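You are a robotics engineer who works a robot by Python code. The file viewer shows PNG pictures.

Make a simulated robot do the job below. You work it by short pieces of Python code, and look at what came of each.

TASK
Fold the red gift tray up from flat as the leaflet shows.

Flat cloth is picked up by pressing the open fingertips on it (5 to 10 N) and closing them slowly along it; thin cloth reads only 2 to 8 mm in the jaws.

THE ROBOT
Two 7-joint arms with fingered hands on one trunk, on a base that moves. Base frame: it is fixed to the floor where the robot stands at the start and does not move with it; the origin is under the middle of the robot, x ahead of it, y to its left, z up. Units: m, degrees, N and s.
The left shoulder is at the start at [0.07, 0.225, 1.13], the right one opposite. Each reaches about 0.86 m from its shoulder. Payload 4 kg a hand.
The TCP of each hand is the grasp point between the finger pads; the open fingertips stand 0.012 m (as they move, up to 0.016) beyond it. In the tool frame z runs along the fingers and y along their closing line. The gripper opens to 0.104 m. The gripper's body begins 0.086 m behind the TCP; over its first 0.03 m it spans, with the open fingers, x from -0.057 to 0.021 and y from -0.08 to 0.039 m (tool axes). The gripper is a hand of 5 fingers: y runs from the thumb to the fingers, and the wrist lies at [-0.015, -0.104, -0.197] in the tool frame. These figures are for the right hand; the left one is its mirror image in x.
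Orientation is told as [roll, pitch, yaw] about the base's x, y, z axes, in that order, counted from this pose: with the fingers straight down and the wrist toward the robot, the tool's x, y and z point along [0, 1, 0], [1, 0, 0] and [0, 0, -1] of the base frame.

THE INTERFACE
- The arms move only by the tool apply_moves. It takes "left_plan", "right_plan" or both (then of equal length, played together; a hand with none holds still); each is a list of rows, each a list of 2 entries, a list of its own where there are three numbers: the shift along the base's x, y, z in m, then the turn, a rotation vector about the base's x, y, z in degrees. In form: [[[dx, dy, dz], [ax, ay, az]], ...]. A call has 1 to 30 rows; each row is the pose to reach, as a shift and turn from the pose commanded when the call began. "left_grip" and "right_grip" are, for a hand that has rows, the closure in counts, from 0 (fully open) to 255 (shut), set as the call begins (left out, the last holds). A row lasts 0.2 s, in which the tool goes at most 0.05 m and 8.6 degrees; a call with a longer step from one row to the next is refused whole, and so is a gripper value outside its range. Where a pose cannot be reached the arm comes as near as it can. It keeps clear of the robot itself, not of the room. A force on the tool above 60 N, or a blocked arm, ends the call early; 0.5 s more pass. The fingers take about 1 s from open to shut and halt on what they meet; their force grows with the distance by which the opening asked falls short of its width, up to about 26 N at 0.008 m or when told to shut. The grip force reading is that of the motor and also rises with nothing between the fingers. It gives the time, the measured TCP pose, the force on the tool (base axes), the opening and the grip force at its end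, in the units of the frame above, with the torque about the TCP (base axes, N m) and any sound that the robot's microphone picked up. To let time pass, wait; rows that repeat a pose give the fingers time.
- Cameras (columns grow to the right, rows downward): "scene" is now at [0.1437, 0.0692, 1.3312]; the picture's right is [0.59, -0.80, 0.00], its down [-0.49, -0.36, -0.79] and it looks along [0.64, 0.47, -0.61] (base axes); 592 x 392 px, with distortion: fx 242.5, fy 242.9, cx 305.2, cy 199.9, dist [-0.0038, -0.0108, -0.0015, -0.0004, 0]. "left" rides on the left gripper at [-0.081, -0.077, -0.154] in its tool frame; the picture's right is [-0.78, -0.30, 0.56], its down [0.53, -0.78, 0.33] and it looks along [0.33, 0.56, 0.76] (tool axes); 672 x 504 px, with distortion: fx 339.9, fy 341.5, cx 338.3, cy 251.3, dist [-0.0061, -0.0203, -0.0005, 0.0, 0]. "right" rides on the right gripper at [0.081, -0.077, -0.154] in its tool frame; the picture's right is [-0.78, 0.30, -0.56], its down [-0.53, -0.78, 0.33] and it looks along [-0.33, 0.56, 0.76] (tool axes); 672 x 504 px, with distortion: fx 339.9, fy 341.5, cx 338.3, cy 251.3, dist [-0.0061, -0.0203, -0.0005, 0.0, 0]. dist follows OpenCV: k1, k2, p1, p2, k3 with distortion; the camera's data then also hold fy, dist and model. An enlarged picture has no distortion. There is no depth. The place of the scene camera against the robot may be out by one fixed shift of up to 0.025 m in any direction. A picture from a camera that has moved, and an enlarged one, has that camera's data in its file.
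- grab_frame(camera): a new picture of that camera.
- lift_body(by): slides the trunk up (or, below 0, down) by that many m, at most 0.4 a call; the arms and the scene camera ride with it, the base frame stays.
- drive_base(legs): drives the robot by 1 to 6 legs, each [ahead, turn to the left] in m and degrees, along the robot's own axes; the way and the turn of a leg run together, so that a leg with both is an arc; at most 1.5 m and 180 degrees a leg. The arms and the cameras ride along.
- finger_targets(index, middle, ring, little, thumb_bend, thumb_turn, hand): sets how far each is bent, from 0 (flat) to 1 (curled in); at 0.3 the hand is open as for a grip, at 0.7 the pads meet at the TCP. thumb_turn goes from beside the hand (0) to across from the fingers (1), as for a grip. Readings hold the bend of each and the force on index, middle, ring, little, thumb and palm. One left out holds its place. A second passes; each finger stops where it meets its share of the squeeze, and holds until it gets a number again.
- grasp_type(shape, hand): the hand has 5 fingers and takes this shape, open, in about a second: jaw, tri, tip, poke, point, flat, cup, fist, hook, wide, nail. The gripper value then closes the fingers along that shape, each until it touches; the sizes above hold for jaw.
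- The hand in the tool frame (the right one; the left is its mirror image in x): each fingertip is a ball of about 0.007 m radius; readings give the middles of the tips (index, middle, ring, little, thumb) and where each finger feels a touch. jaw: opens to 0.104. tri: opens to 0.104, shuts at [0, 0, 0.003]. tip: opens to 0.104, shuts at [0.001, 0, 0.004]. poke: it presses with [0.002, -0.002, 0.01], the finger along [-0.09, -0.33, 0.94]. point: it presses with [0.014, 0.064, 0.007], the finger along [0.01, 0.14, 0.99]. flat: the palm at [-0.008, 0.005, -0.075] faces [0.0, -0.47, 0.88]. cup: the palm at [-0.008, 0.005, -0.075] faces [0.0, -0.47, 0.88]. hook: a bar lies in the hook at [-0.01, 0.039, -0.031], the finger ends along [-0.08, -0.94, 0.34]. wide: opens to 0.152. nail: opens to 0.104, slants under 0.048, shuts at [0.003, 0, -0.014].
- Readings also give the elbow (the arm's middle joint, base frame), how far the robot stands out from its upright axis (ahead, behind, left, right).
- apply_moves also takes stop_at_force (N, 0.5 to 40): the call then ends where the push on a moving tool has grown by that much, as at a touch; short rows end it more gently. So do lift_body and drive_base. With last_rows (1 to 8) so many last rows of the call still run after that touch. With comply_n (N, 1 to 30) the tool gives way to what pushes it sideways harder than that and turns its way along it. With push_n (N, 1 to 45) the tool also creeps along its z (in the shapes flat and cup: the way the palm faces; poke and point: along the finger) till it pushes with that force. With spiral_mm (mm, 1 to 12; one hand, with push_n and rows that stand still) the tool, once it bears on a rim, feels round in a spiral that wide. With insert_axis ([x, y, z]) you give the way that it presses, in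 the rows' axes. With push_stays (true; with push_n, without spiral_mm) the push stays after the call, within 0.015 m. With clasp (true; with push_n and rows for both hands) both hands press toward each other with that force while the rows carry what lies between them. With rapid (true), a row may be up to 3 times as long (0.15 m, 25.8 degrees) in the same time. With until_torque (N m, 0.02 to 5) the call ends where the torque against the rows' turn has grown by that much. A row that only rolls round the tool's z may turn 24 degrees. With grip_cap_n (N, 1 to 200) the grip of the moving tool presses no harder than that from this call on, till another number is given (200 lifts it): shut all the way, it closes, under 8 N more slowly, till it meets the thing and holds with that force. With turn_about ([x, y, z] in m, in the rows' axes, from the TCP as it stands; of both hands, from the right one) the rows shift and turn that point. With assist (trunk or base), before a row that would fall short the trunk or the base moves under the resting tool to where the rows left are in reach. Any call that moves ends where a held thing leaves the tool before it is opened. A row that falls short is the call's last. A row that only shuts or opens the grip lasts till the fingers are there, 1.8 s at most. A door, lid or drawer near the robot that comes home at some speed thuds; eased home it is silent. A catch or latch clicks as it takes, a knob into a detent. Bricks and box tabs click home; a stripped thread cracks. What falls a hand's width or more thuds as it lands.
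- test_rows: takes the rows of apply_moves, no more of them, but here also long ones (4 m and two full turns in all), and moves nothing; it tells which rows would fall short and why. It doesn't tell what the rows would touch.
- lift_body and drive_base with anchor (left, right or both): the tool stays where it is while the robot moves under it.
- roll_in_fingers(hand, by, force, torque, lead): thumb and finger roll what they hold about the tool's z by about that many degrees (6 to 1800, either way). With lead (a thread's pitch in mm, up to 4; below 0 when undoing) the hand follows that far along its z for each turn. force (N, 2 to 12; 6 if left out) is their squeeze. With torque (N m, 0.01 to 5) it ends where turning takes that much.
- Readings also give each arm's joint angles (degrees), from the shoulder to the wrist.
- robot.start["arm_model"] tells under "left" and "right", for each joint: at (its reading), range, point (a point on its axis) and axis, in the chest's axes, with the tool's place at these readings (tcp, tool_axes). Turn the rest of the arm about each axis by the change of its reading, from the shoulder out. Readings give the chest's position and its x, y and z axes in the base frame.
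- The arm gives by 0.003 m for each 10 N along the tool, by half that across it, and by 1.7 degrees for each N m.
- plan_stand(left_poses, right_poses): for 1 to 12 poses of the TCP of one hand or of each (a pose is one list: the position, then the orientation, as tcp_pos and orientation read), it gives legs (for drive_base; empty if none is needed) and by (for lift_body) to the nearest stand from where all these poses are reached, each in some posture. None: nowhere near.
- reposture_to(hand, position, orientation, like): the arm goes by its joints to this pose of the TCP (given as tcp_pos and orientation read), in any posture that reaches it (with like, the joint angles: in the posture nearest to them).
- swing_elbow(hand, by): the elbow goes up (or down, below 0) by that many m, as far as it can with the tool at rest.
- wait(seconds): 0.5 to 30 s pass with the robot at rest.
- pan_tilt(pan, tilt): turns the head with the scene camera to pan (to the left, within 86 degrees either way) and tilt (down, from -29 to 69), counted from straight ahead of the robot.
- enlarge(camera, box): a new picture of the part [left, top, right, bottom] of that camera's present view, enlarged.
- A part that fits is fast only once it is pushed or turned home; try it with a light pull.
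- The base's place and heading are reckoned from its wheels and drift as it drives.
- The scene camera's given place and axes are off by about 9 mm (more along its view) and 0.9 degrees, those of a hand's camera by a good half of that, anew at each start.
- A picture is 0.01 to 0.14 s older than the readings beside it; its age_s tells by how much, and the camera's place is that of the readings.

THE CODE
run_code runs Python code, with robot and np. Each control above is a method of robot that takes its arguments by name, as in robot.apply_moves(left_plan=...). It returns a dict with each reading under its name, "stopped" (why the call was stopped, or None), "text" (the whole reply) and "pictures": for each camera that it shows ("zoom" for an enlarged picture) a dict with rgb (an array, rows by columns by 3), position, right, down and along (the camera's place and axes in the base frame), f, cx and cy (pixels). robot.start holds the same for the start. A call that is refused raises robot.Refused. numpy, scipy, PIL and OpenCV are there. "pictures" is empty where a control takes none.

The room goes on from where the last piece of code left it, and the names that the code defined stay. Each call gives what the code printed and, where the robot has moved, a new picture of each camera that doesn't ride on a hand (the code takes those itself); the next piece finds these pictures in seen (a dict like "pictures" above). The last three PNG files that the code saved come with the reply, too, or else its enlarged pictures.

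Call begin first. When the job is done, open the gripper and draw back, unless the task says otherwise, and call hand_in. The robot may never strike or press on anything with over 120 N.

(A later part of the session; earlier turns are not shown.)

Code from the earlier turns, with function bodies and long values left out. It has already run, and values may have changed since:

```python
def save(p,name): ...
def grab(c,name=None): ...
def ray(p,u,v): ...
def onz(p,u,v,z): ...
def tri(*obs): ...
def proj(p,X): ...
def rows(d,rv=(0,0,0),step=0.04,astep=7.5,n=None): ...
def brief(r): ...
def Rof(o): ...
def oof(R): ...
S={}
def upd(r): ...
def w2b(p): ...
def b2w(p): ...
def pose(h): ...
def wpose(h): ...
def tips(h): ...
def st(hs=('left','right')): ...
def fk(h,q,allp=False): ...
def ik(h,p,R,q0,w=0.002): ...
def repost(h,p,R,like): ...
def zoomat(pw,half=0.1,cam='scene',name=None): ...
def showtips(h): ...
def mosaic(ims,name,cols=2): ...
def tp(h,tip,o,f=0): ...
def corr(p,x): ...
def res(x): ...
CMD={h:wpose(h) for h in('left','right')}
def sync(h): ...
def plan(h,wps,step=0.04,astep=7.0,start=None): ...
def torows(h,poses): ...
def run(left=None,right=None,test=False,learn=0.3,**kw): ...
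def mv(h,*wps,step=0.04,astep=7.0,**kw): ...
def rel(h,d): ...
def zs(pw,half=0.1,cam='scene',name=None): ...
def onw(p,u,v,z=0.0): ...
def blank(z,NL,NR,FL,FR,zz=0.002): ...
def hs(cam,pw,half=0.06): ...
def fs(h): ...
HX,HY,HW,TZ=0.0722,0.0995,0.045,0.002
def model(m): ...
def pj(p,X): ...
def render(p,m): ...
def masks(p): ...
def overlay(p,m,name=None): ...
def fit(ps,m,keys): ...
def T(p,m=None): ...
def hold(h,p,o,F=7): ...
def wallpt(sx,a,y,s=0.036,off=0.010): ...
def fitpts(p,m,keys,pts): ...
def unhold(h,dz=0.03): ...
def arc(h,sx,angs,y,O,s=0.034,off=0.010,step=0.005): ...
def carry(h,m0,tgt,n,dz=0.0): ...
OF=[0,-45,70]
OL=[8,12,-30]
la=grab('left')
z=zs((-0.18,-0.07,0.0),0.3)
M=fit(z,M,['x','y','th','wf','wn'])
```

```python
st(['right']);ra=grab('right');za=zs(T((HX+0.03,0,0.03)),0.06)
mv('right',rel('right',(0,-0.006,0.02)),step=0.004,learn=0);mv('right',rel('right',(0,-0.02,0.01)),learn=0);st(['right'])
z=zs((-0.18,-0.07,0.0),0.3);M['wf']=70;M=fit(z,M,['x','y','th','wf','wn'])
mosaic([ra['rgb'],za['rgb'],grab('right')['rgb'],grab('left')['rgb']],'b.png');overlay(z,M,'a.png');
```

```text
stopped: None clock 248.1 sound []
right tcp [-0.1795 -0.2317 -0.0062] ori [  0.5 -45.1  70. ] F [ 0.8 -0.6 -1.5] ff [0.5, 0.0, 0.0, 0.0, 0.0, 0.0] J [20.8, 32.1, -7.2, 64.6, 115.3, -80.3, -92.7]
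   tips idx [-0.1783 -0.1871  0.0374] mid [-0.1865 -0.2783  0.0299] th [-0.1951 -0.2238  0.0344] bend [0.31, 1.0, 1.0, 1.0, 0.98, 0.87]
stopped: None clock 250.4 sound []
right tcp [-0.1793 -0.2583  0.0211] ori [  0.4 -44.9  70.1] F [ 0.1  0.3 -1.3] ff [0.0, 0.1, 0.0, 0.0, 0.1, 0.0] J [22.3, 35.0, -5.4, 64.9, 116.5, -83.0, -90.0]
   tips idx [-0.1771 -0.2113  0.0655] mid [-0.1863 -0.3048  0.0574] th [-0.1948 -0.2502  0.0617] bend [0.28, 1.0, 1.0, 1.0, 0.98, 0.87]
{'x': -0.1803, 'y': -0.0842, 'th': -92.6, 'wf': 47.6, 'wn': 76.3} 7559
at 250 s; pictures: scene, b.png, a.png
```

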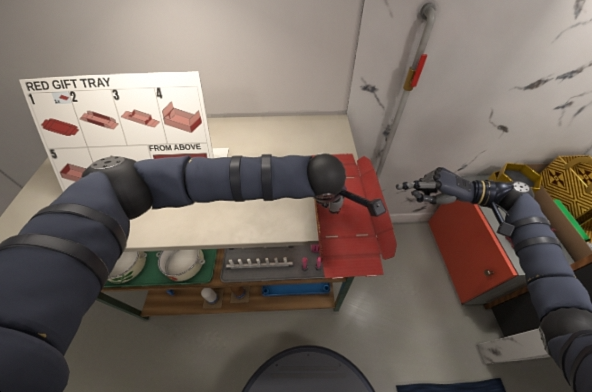

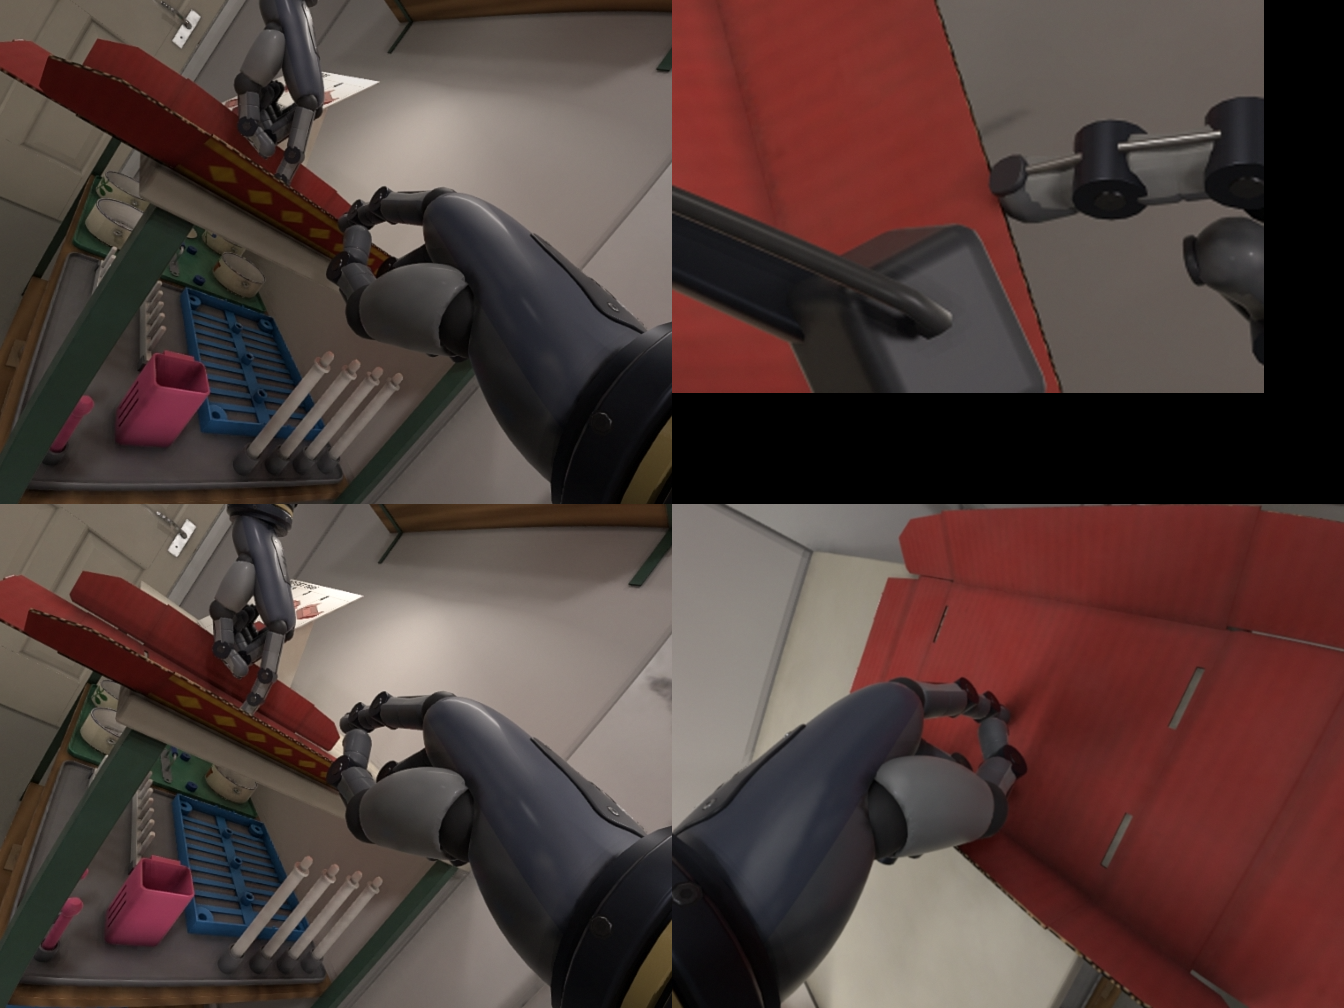

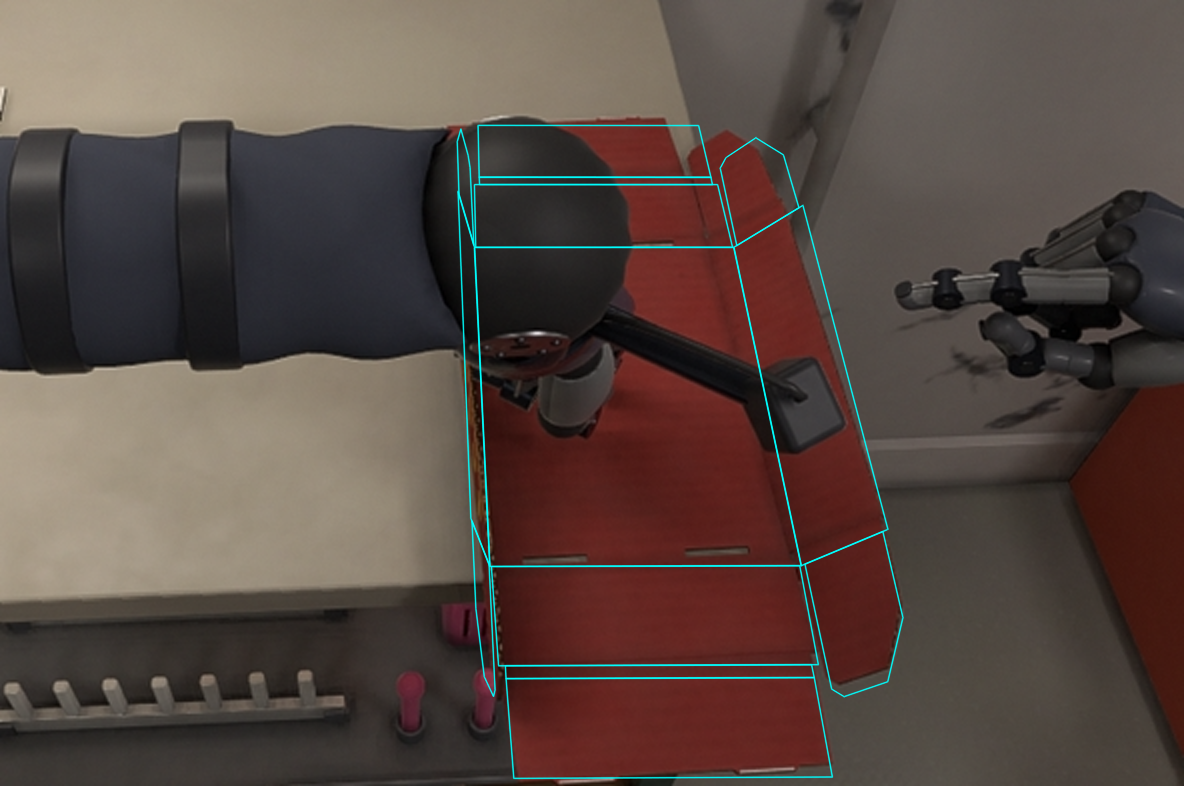

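```python
def masks(p):
    a=p['rgb'].astype(float);R_,G_,B_=a[...,0],a[...,1],a[...,2]
    red=(R_>1.7*G_)&(R_>40)&(B_<1.15*G_+4)
    bg=(R_<1.3*G_)&(G_>85)&(R_>B_*1.08)
    return red,bg
M.update(x=-0.1781,y=-0.076,th=-89.9,wn=90,wf=42)
print(pj(za,np.array([[-0.1783,-0.1871,0.0374]])),za['f'])
print(pj(z,tips('right')[[0]])*2)
OF=[0,-52,75]
mv('right',tp('right',wallpt(1,20,0,s=0.065,off=0.012),OF),step=0.02,learn=0.3)
mv('right',tp('right',wallpt(1,25,0,s=0.03,off=0.012),OF),step=0.01,learn=0.3);st(['right'])
arc('right',1,range(30,96,5),0,OF,s=0.029,step=0.004);print(fs('right'),S['right_finger forces'],S['left_finger forces'])
mosaic([grab('left')['rgb'],grab('right')['rgb'],zs(T((HX,0,0.03)),0.06,'right')['rgb'],zs(T((HX,0,0.03)),0.06)['rgb']],'a.png')
```

```text
[[356.6488 182.3608]] 3167.3
[[904.4917 296.9653]]
stopped: None clock 252.5 sound []
right tcp [-0.1732 -0.2203 -0.045 ] ori [  0.4 -51.9  75. ] F [-0.8  0.2  0. ] ff [0.1, 0.0, 0.0, 0.1, 0.0, 0.1] J [30.5, 26.3, -10.8, 39.9, 118.1, -91.9, -108.3]
   tips idx [-0.1766 -0.1788  0.0045] mid [-0.1773 -0.2712 -0.0146] th [-0.1907 -0.2184 -0.0044] bend [0.28, 1.0, 1.0, 1.0, 0.98, 0.87]
[-0.3 -3.8 -0.9] [2.9, 0.0, 0.0, 0.0, 0.0, 0.0] [12.0, 0.0, 0.0, 0.1, 0.1, 0.1]
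at 256 s; pictures: scene, a.png
```

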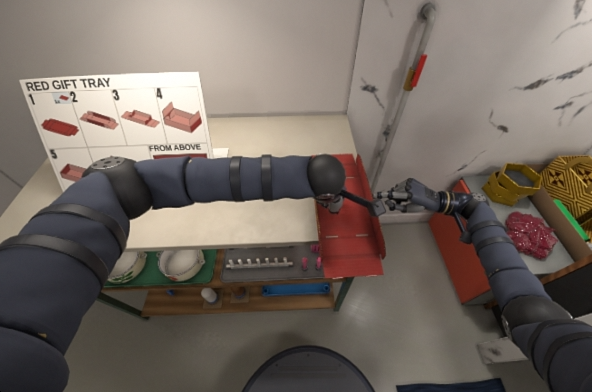

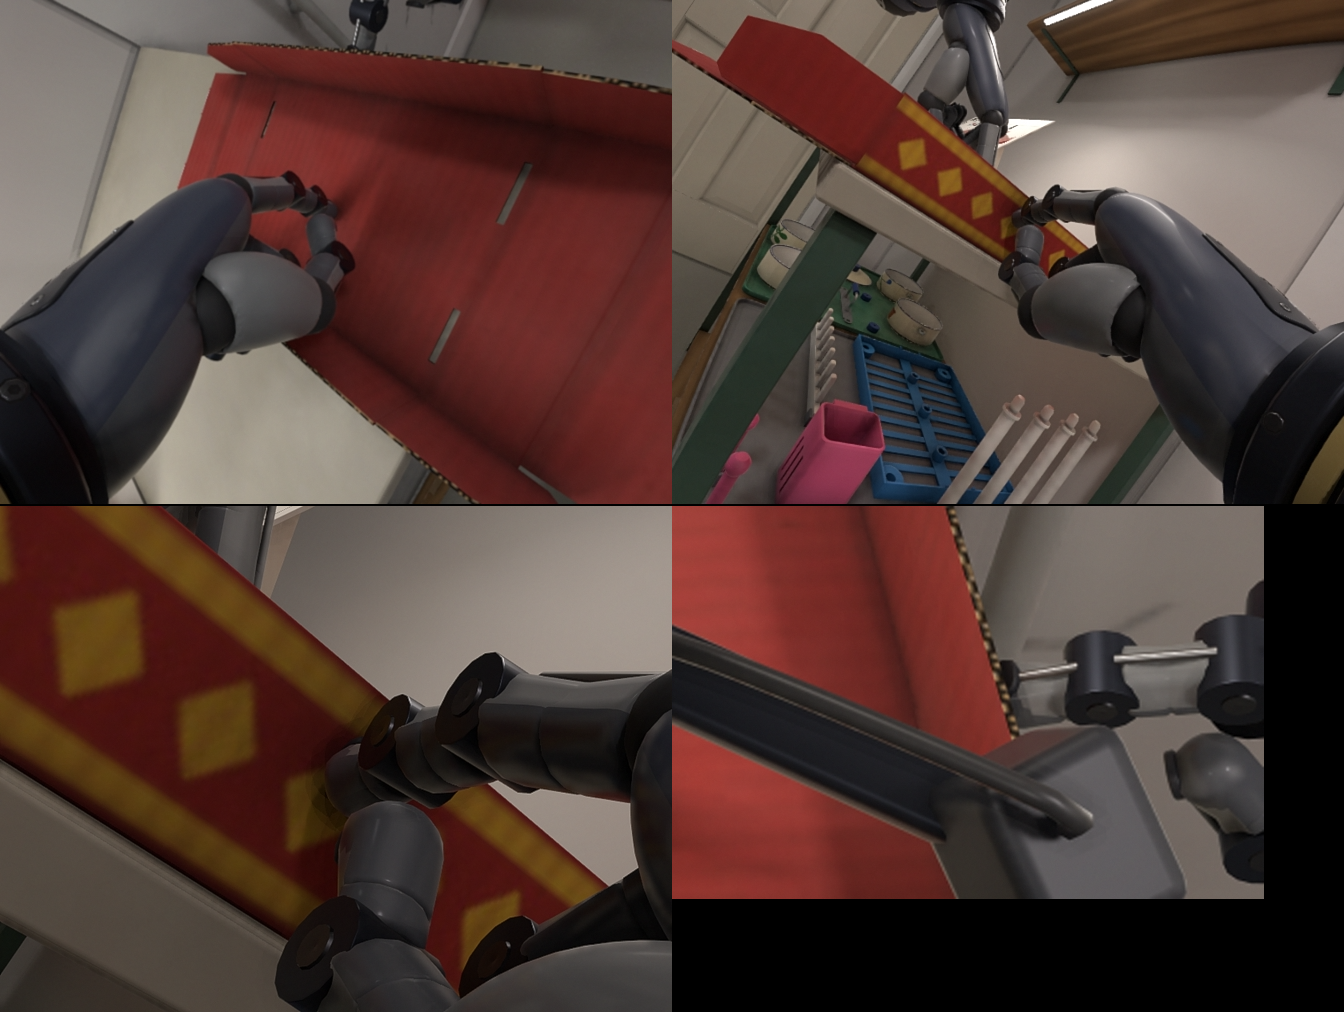

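```python
for a in (110,122,132,138):
    arc('right',1,[a-5,a],0,OF,s=0.030,step=0.004);print(a,fs('right'),S['right_finger forces'],S['left_finger forces'][0])
upd(robot.wait(seconds=1))
za=zs((-0.18,-0.07,0.0),0.3);la=grab('left')
arc('right',1,range(130,69,-10),0,OF,s=0.030,step=0.006)
mv('right',rel('right',(0,-0.02,0)),learn=0)
upd(robot.wait(seconds=1))
z=zs((-0.18,-0.07,0.0),0.3);M['wf']=90;M=fit(z,M,['x','y','th'])
mosaic([la['rgb'],grab('left')['rgb'],za['rgb'],z['rgb']],'b.png');overlay(z,M,'a.png');
```

```text
110 [ 0.7 -1.7 -0.1] [2.0, 0.0, 0.0, 0.1, 0.0, 0.0] 12.5
122 [-0.1 -2.9  2.7] [3.0, 0.0, 0.1, 0.0, 0.1, 0.1] 12.8
132 [ 0.6 -3.1  0.2] [3.2, 0.0, 0.0, 0.1, 0.0, 0.1] 12.4
138 [ 0.1 -2.8  1.3] [3.0, 0.0, 0.1, 0.0, 0.0, 0.0] 12.2
{'x': -0.1778, 'y': -0.076, 'th': -89.9} 5883
at 265 s; pictures: scene, b.png, a.png
```

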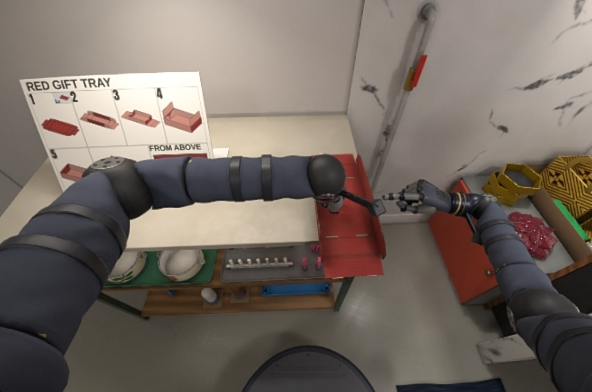

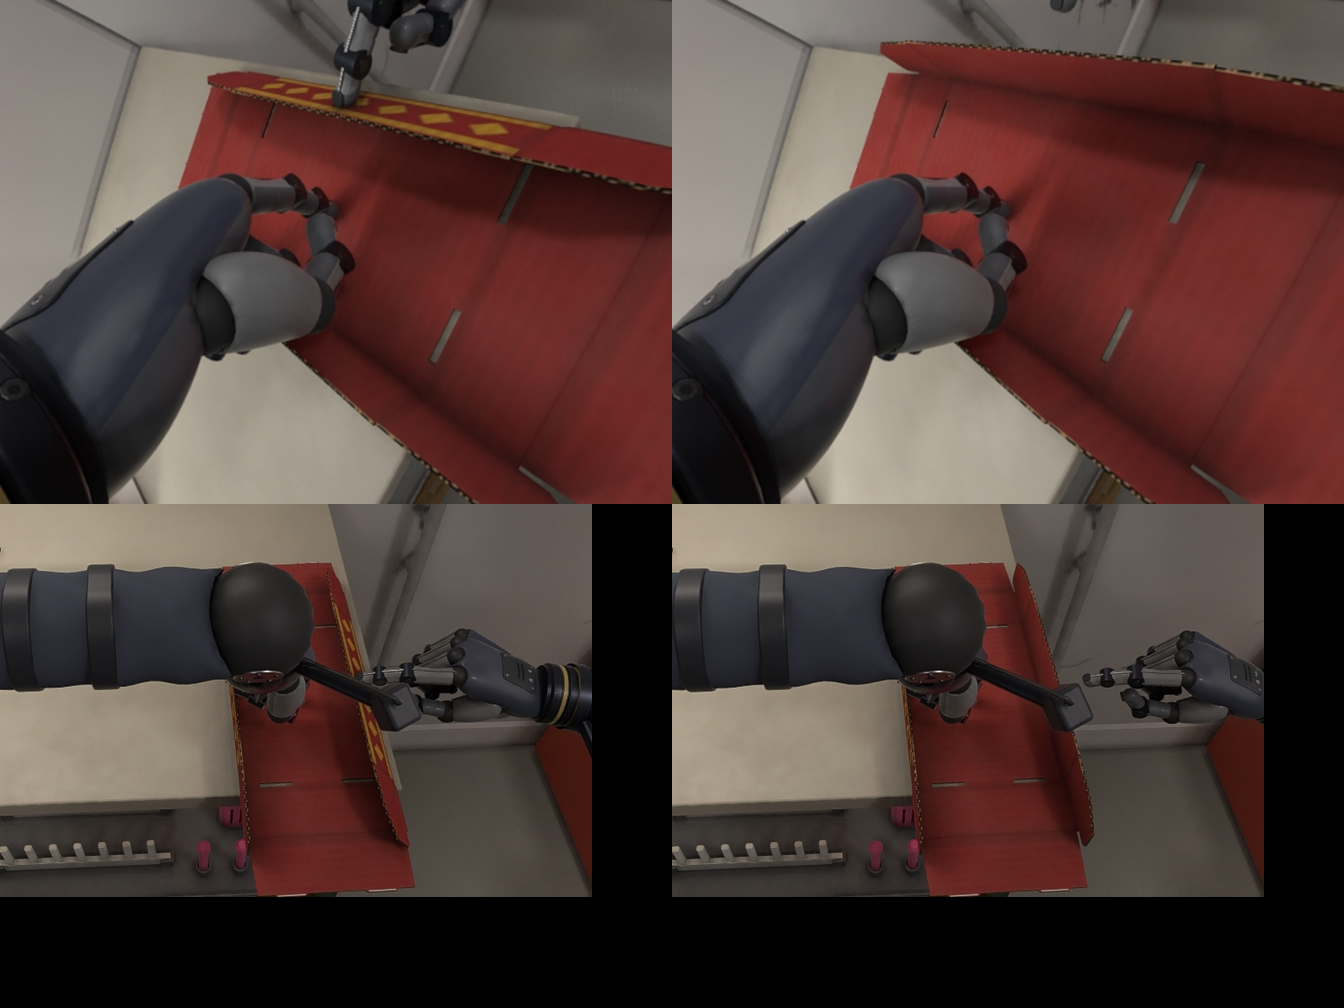

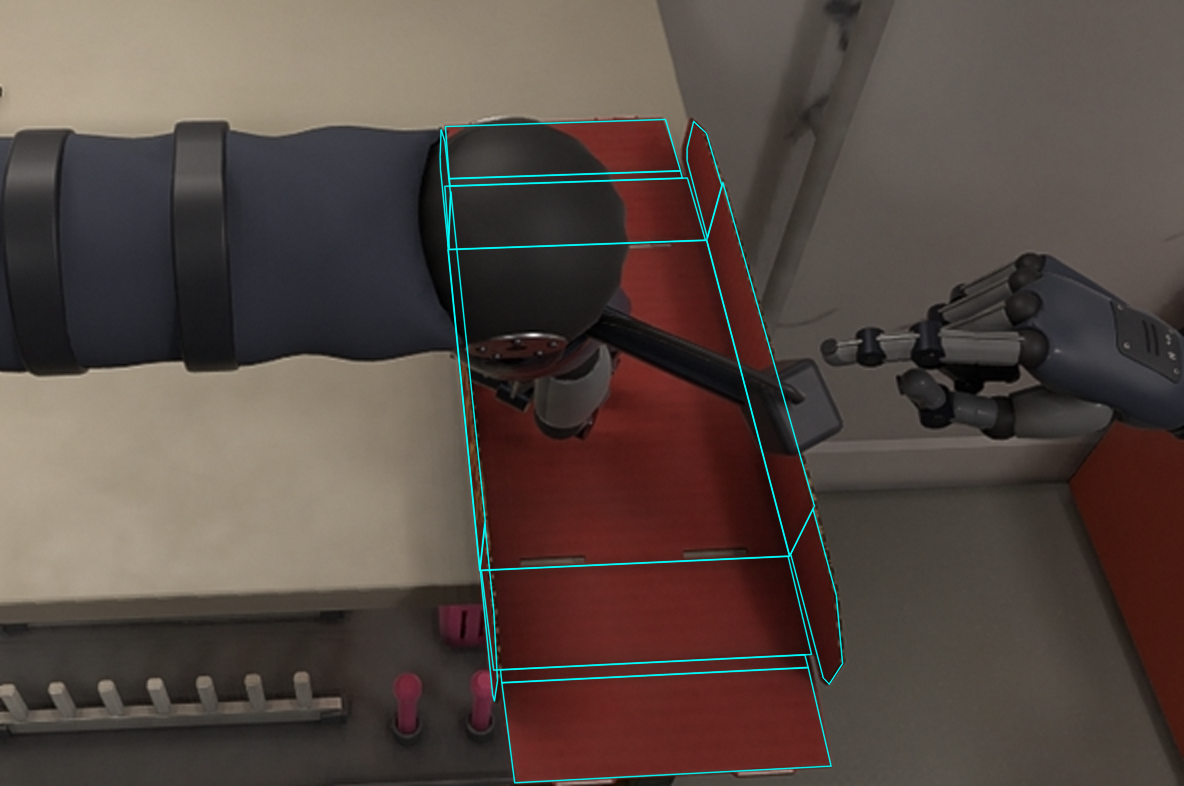

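```python
SPH={'itip':(0.014,0.063,0,.007),'iDIP':(0.013,0.059,-0.019,.008),'iPIP':(0.013,0.049,-0.04,.009),'i1':(0.013,0.038,-0.06,.009),'iMCP':(0.013,0.026,-0.08,.011),
'mMCP':(-0.009,0.03,-0.082,.011),'rMCP':(-0.03,0.025,-0.085,.011),'lMCP':(-0.048,0.018,-0.088,.011),
'mPIP':(-0.01,0.025,-0.038,.009),'rPIP':(-0.028,0.021,-0.041,.009),'lPIP':(-0.045,0.012,-0.046,.009),
'mDIP':(-0.01,0.0,-0.041,.008),'rDIP':(-0.027,-0.003,-0.045,.008),'lDIP':(-0.042,-0.008,-0.05,.008),
'ttip':(0.018,0.031,-0.027,.008),'tIP':(0.025,0.008,-0.029,.009),'t1':(0.023,-0.005,-0.04,.009),'tMCP':(0.02,-0.018,-0.051,.012),'tb':(0.01,-0.03,-0.085,.02),
'p1':(0.005,0.01,-0.095,.02),'p2':(-0.035,0.01,-0.095,.02),'p3':(0.003,-0.025,-0.112,.02),'p4':(-0.037,-0.025,-0.112,.02),'fl':(-0.015,-0.065,-0.145,.04),'wr':(-0.015,-0.104,-0.197,.047),'cam':(0.086,-0.086,-0.166,.03),'cb':(0.04,-0.09,-0.17,.015)}
def spheres(h,P,sph=None):
    sph=sph or SPH
    A=np.array(list(sph.values()));c=A[:,:3]*([-1,1,1] if h=='left' else 1)
    return list(sph),P[0]+c@P[1].T,A[:,3]
def polypts(v,d=0.004):
    n=np.cross(v[1]-v[0],v[-1]-v[0]);n/=np.linalg.norm(n);a=(v[1]-v[0])/np.linalg.norm(v[1]-v[0]);b=np.cross(n,a)
    uv=np.stack([(v-v[0])@a,(v-v[0])@b],1);out=[]
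    from matplotlib.path import Path
    g=np.stack(np.meshgrid(np.arange(uv[:,0].min(),uv[:,0].max(),d),np.arange(uv[:,1].min(),uv[:,1].max(),d)),-1).reshape(-1,2)
    return g
def pdist(c,v):
    n=np.cross(v[1]-v[0],v[-1]-v[0]);n/=np.linalg.norm(n)
    ins=np.ones(len(c),bool);de=np.full(len(c),9.)
    for i in range(len(v)):
        a,b=v[i],v[(i+1)%len(v)];e=b-a
        ins&=(np.cross(e,c-a)@n)>=0
        t=np.clip((c-a)@e/(e@e),0,1);de=np.minimum(de,np.linalg.norm(c-a-t[:,None]*e,axis=1))
    return np.where(ins,np.abs((c-v[0])@n),de)
def clear(h,seq,other=None,skip=('itip',),sph=None,lim=0.006,osph=None):
    """seq: list of (pose, model)"""
    worst={}
    for k,(P,m) in enumerate(seq):
        N,c,r=spheres(h,P,sph)
        D={pn:pdist(c,v)-r-0.001 for pn,v in model(m).items()}
        D['table']=np.where((c[:,0]>-0.284-r)&(c[:,1]>-0.156-r),c[:,2]-r,9)
        if other is not None:
            _,c2,r2=spheres('left' if h=='right' else 'right',other,osph)
            D['hand']=(np.linalg.norm(c[:,None]-c2[None],axis=2)-r[:,None]-r2[None]).min(1)-0.015
        for pn,d in D.items():
            for n,x in zip(N,d):
                if n in skip and pn not in('hand',): continue
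                if x<lim and x<worst.get((n,pn),(9,))[0]: worst[(n,pn)]=(round(float(x),4),k)
    print(h,'close:',worst)
def earpt(sx,sy,b,l=0.04,z=0.028,off=0.009):
    b=np.radians(b);v=np.array([-sx*np.sin(b),sy*np.cos(b),0]);n=np.array([sx*np.cos(b),sy*np.sin(b),0])
    return T(np.array([sx*HX,sy*HY,z])+l*v+off*n)
EK={(1,1):'efl',(1,-1):'efr',(-1,1):'enl',(-1,-1):'enr'}
def earseq(h,sx,sy,o0,o1,angs,**kw):
    out=[]
    for b in angs:
        f=np.clip(b/135,0,1);o=np.array(o0)*(1-f)+np.array(o1)*f
        out.append((tp(h,earpt(sx,sy,b,**kw),o),dict(M,**{EK[sx,sy]:max(b,0)})))
    return out
angs=list(range(-15,136,10))
HL=tp('left',T((0.005,0.03,0.009)),[0,12,-70]);clear('left',[(HL,M)])
sq=earseq('right',1,-1,[0,-5,65],[0,0,20],angs);clear('right',sq,HL);run(right=plan('right',[s[0] for s in sq],0.2,25),test=True)
HL2=tp('left',T((0.005,-0.04,0.009)),[0,12,-70])
sq=earseq('right',1,1,[0,5,70],[0,12,70],angs);clear('right',sq,HL2);run(right=plan('right',[s[0] for s in sq],0.2,25),test=True)
```

```text
left close: {}
right close: {('iDIP', 'efr'): (0.0031, 15)}
every row is in reach
right fingertips at the last pose, as now bent (base frame): [[0.454, 0.362, 0.829], [0.412, 0.303, 0.887], [0.42, 0.289, 0.892], [0.426, 0.279, 0.896], [0.426, 0.347, 0.856]]
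right close: {('iDIP', 'efl'): (0.0004, 10)}
every row is in reach
right fingertips at the last pose, as now bent (base frame): [[0.604, 0.405, 0.829], [0.623, 0.348, 0.9], [0.638, 0.346, 0.905], [0.65, 0.345, 0.91], [0.597, 0.379, 0.862]]
at 265 s; pictures: scene
```

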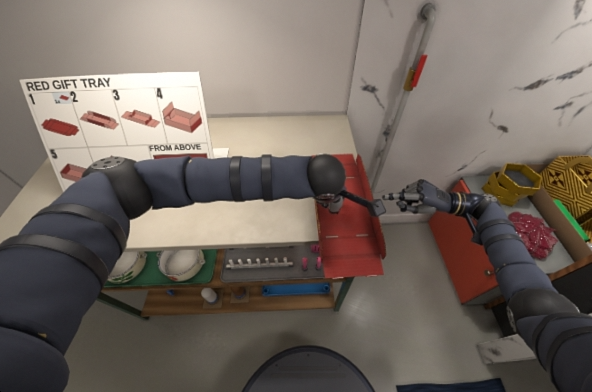

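```python
unhold('left',0.05)
mv('left',tp('left',T((0.005,0.03,0.06)),[0,12,-70]),learn=0.5)
hold('left',T((0.005,0.03,0)),[0,12,-70],8)
sq=earseq('right',1,-1,[0,-5,65],[0,0,20],list(range(-20,131,5)))
P0=sq[0][0]
mv('right',rel('right',(0,-0.02,0.07)),(P0[0]+[0,-0.01,0.05],P0[1]),learn=0.5);mv('right',P0,learn=0.5);st(['right'])
mv('right',*[s[0] for s in sq[1:15]],step=0.006,learn=0);print(fs('right'),S['right_finger forces'])
mosaic([grab('left')['rgb'],grab('right')['rgb'],zs(T((0.03,-0.1,0.02)),0.12)['rgb']],'a.png')
```

```text
stopped: None clock 274.0 sound []
right tcp [-0.326  -0.2312  0.022 ] ori [ 0.1 -5.  64.9] F [-0.2 -0.3  0.1] ff [0.0, 0.0, 0.1, 0.1, 0.1, 0.0] J [-0.6, 60.4, -10.4, 120.0, 85.8, -62.8, -42.0]
   tips idx [-0.3105 -0.1691  0.0266] mid [-0.323  -0.2459  0.0795] th [-0.3301 -0.1985  0.0516] bend [0.29, 1.0, 1.0, 1.0, 0.98, 0.87]
[-1.1 -0.5 -0.3] [0.5, 0.1, 0.0, 0.0, 0.0, 0.0]
at 277 s; pictures: scene, a.png
```

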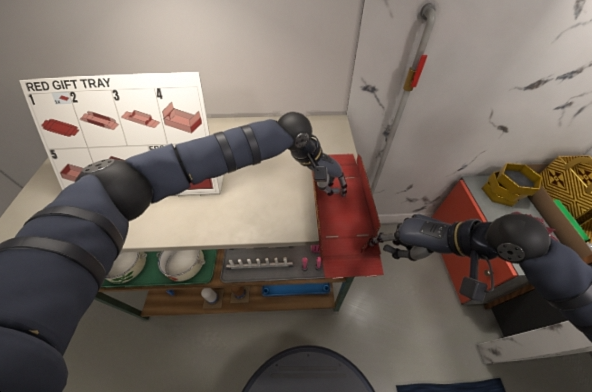

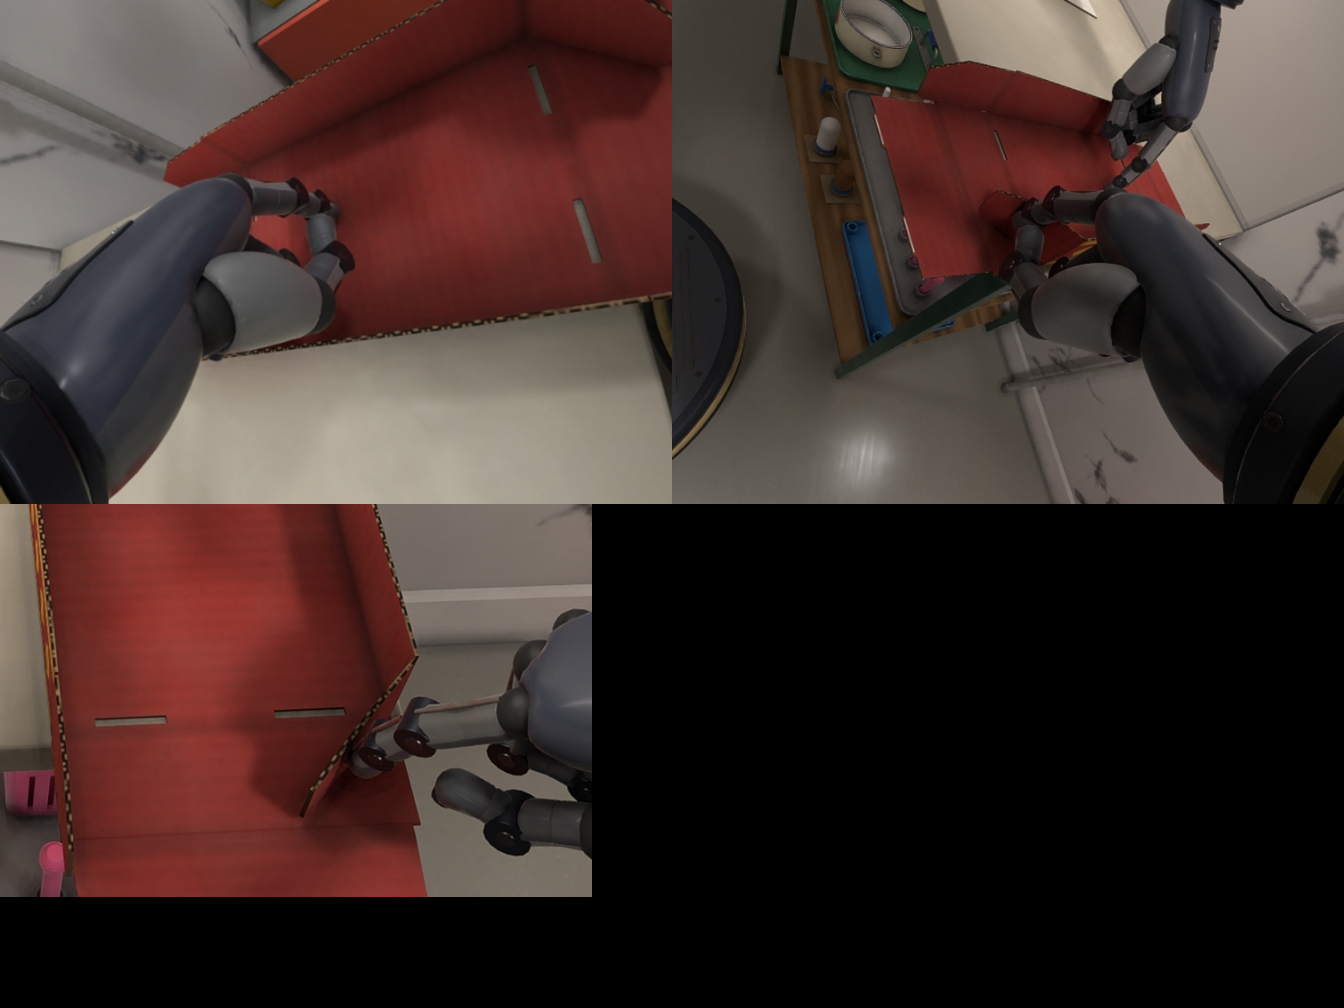

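```python
mv('right',*[s[0] for s in sq[15:]],step=0.006,learn=0);print(fs('right'),S['right_finger forces']);upd(robot.wait(seconds=0.7))
za=zs(T((0.03,-0.1,0.02)),0.12);la=grab('left')
mv('right',*[s[0] for s in sq[-2:14:-2]],step=0.01,learn=0)
mv('right',rel('right',(-0.01,-0.01,0.05)),learn=0.3)
z=zs(T((0.03,-0.1,0.02)),0.12)
mosaic([la['rgb'],grab('left')['rgb'],za['rgb'],z['rgb']],'a.png')
```

```text
[ 0.2 -0.1 -0.2] [0.3, 0.0, 0.0, 0.0, 0.1, 0.1]
at 285 s; pictures: scene, a.png
```

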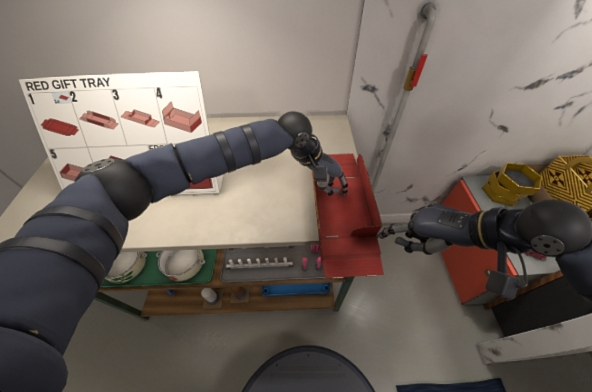

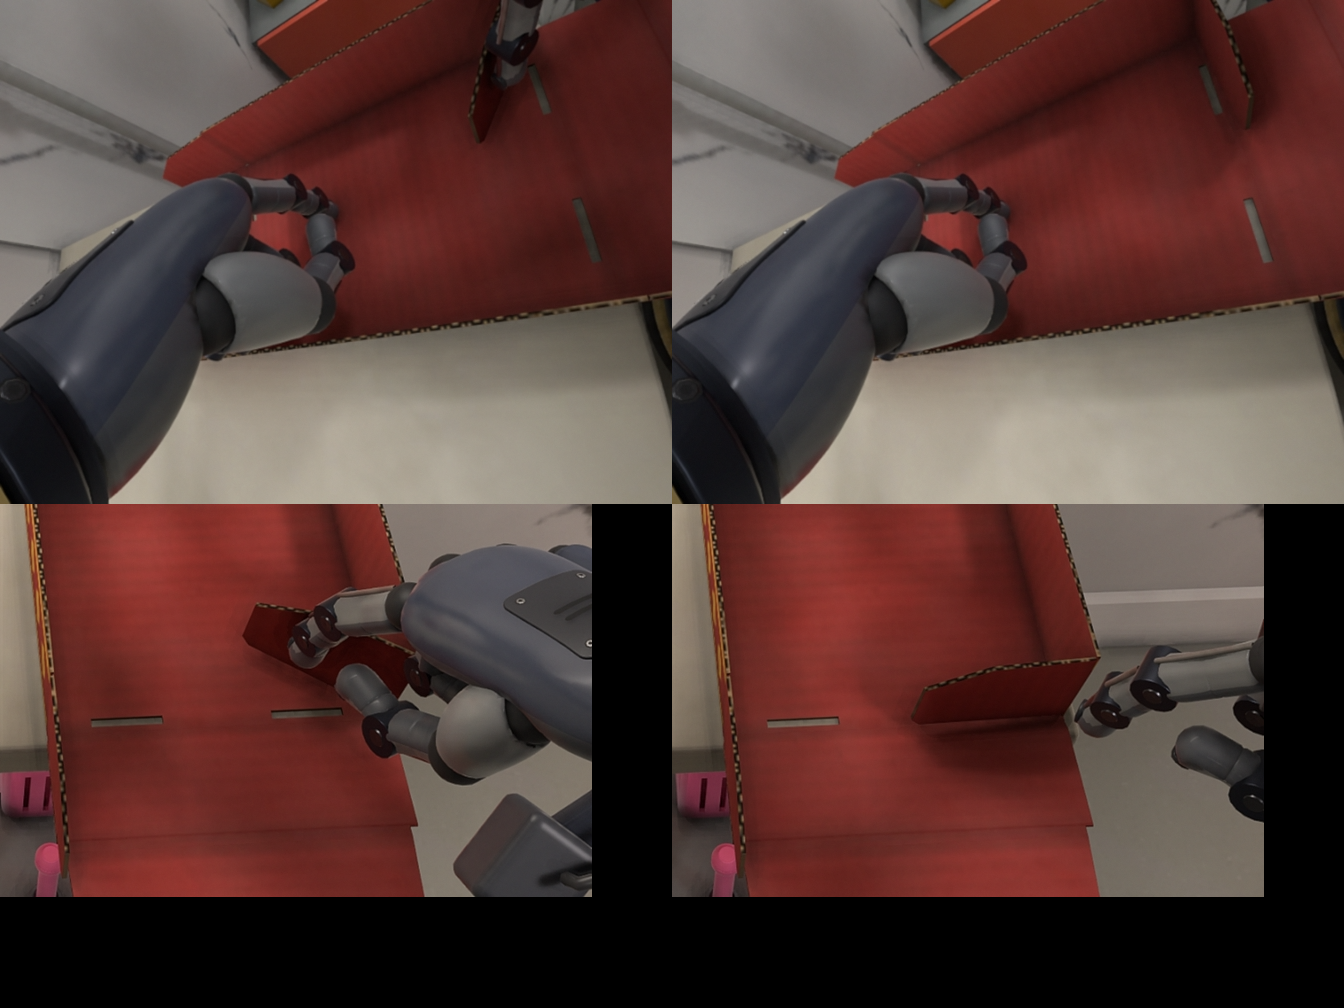

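```python
M['efr']=85
unhold('left',0.025)
mv('right',rel('right',(0,-0.05,0.02)))
hold('left',T((0.003,-0.04,0)),[0,12,-70],8)
def doear(h,sx,sy,o0,o1,amax=130,other=None):
    sq=earseq(h,sx,sy,o0,o1,list(range(-20,amax+1,5)))
    clear(h,sq[4:],other)
    P0=sq[0][0]
    mv(h,(P0[0]+[0,0,0.06],P0[1]),learn=0.5);mv(h,P0,learn=0.5)
    mv(h,*[s[0] for s in sq[1:]],step=0.006,learn=0);print(fs(h),S[h+'_finger forces']);upd(robot.wait(seconds=0.7))
    za=zs(T((0,sy*0.09,0.02)),0.12)
    mv(h,*[s[0] for s in sq[-2:14:-2]],step=0.01,learn=0)
    mv(h,rel(h,(0,0,0.06)),learn=0.3)
    return za
za=doear('right',1,1,[0,5,70],[0,10,70],130,CMD['left'])
mv('right',rel('right',(-0.05,-0.1,0.02)))
z=zs(T((0,0.09,0.02)),0.12)
mosaic([grab('right')['rgb'],grab('left')['rgb'],za['rgb'],z['rgb']],'a.png')
```

```text
right close: {('iDIP', 'efl'): (0.0006, 26), ('ttip', 'efl'): (0.0058, 16)}
[ 1.  -0.7 -0.6] [0.5, 0.0, 0.0, 0.0, 0.1, 0.0]
at 305 s; pictures: scene, a.png
```

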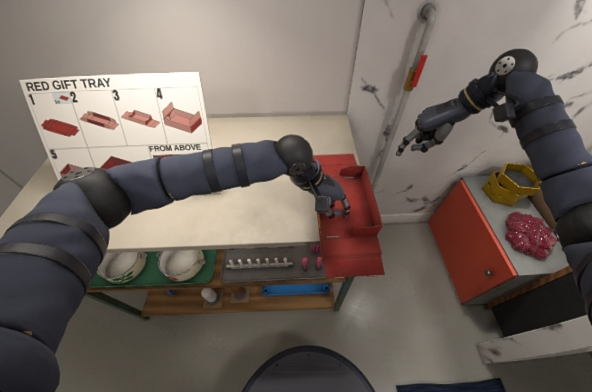

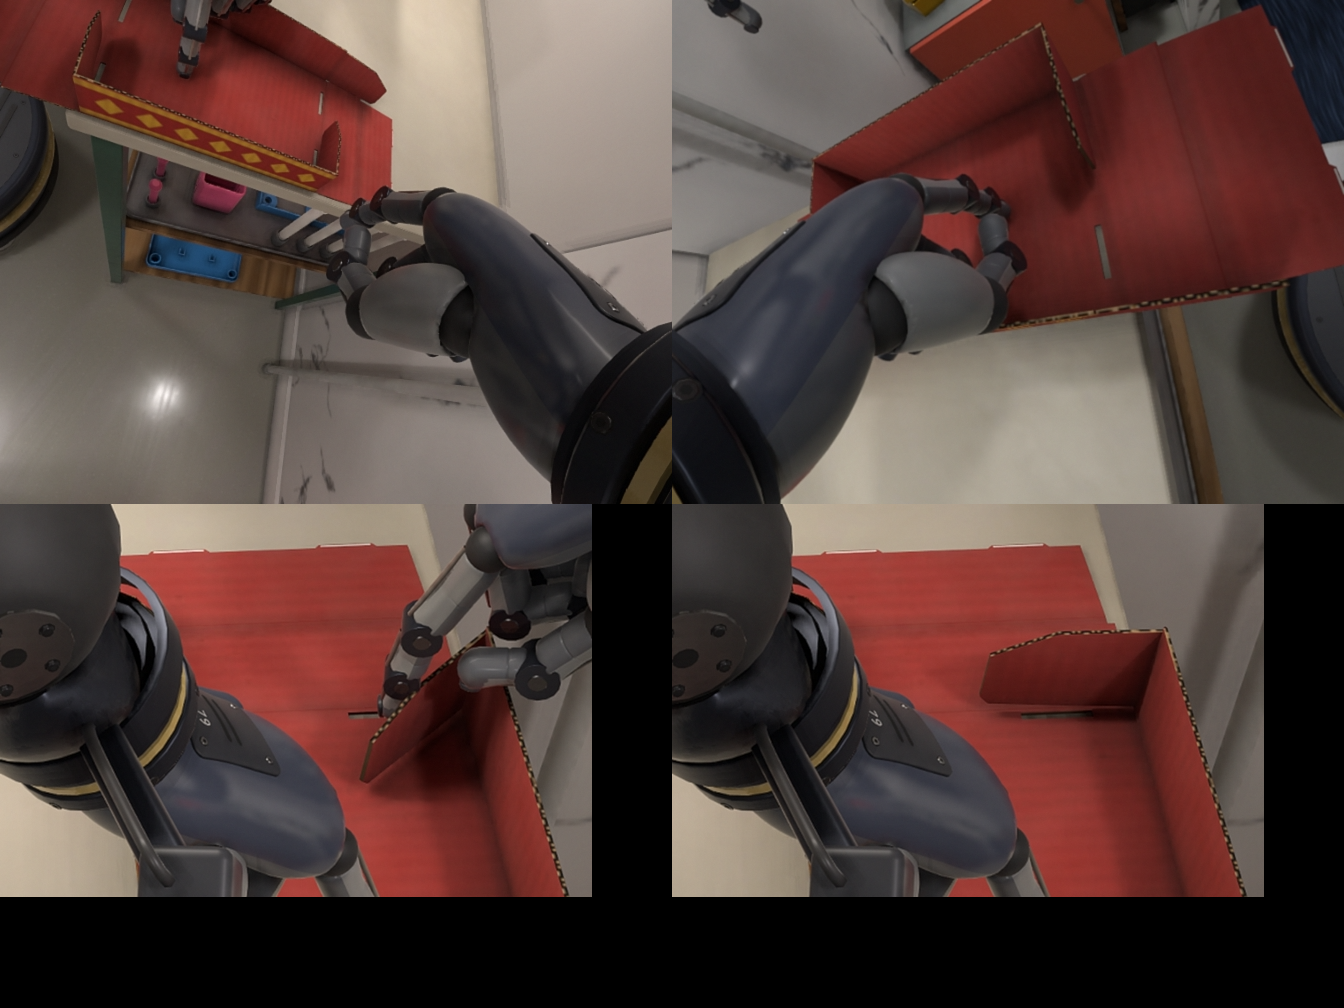

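```python
M['efl']=85
unhold('left',0.07)
mv('left',tp('left',(-0.25,0.08,0.10),[0,0,-65]),learn=0.5)
z=zs((-0.18,-0.07,0.0),0.3);M=fit(z,M,['x','y','th']);overlay(z,M,'a.png')
OH=[0,12,70]
clear('right',[(tp('right',T((-0.003,0.02,0.009)),OH),M),(tp('right',T((-0.003,-0.035,0.009)),OH),M)])
mv('right',tp('right',T((-0.003,0.02,0.08)),OH),learn=0.5)
hold('right',T((-0.003,0.02,0)),OH,8)
za=doear('left',-1,-1,[0,-5,-65],[0,0,-20],130,CMD['right']);M['enr']=85
mv('left',tp('left',(-0.2,0.08,0.10),[0,0,-65]),learn=0.5)
z=zs(T((0,-0.09,0.02)),0.12)
mosaic([grab('right')['rgb'],grab('left')['rgb'],za['rgb'],z['rgb']],'b.png')
```

```text
{'x': -0.1772, 'y': -0.0792, 'th': -89.8} 6980
right close: {}
left close: {('iDIP', 'enr'): (0.0011, 26)}
[-0.4 -0.2  0.1] [0.2, 0.0, 0.0, 0.0, 0.0, 0.0]
at 327 s; pictures: scene, a.png, b.png
```

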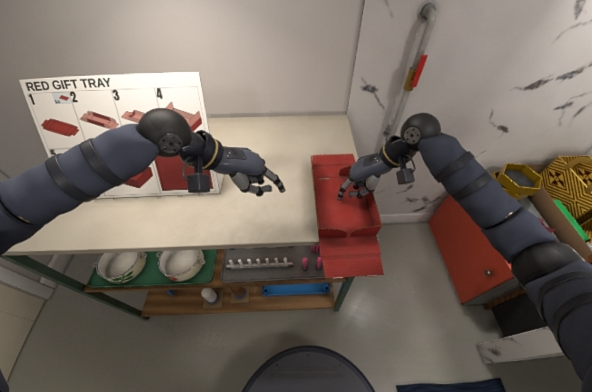

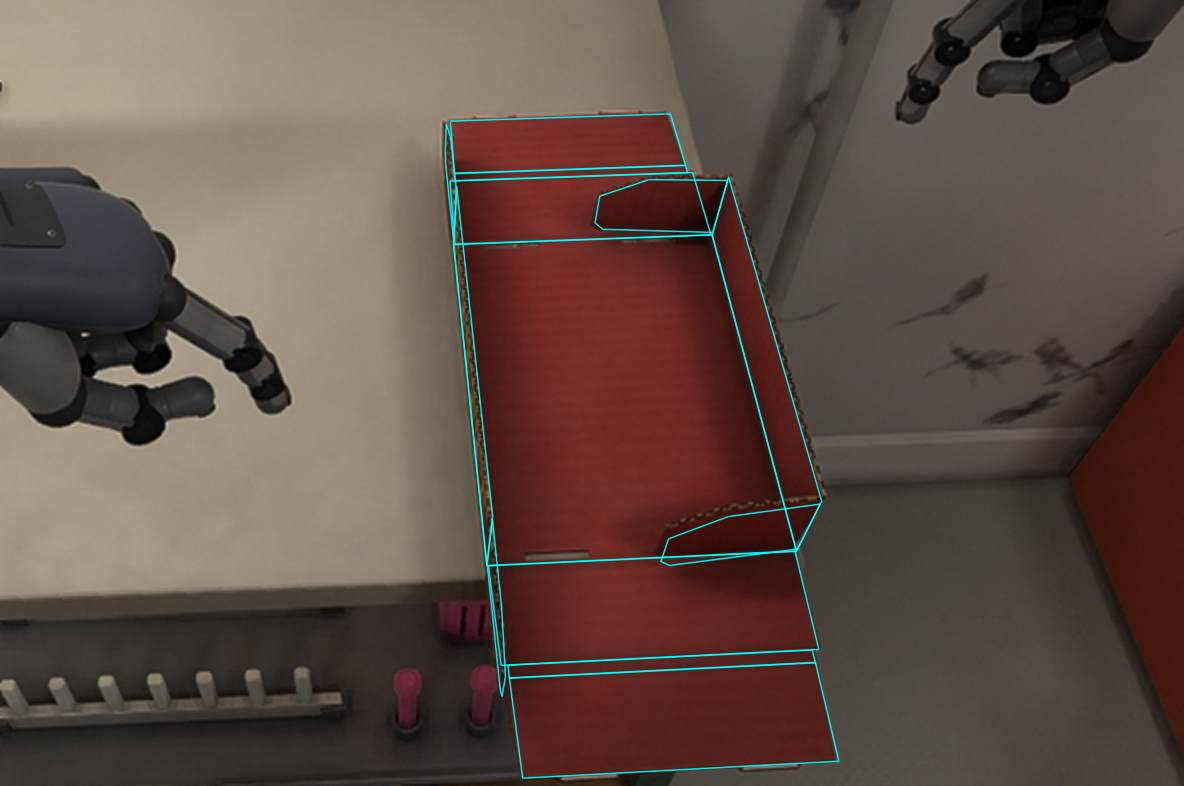

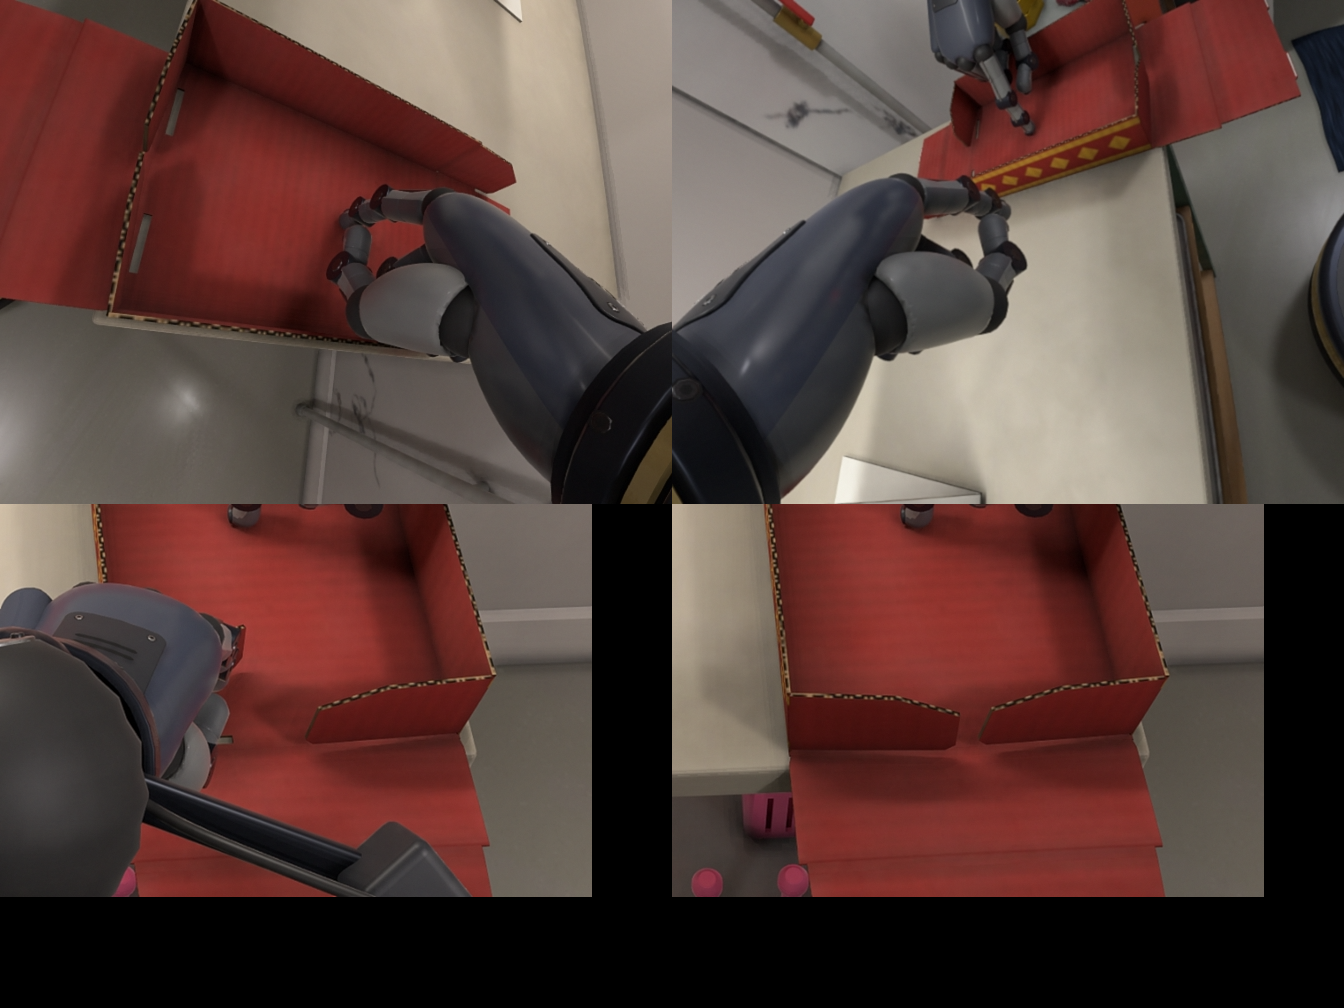

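```python
M['y']=-0.078
unhold('right',0.025)
hold('right',T((-0.003,-0.035,0)),OH,8)
za=doear('left',-1,1,[0,5,-70],[0,10,-70],130,CMD['right']);M['enl']=85
mv('left',tp('left',(-0.2,0.10,0.10),[0,0,-65]),learn=0.5)
unhold('right',0.08);mv('right',tp('right',(-0.22,-0.25,0.12),[0,0,60]),learn=0.5)
z=zs((-0.18,-0.07,0.0),0.24)
z2=zs(T((0,0.1,0.02)),0.11);z3=zs(T((0,-0.1,0.02)),0.11)
mosaic([za['rgb'],z['rgb'],z2['rgb'],z3['rgb']],'b.png')
```

```text
left close: {('iDIP', 'enl'): (0.0003, 26), ('ttip', 'enl'): (0.0058, 16)}
[ 0.3 -0.5  0.9] [0.5, 0.1, 0.1, 0.0, 0.0, 0.1]
at 349 s; pictures: scene, b.png
```

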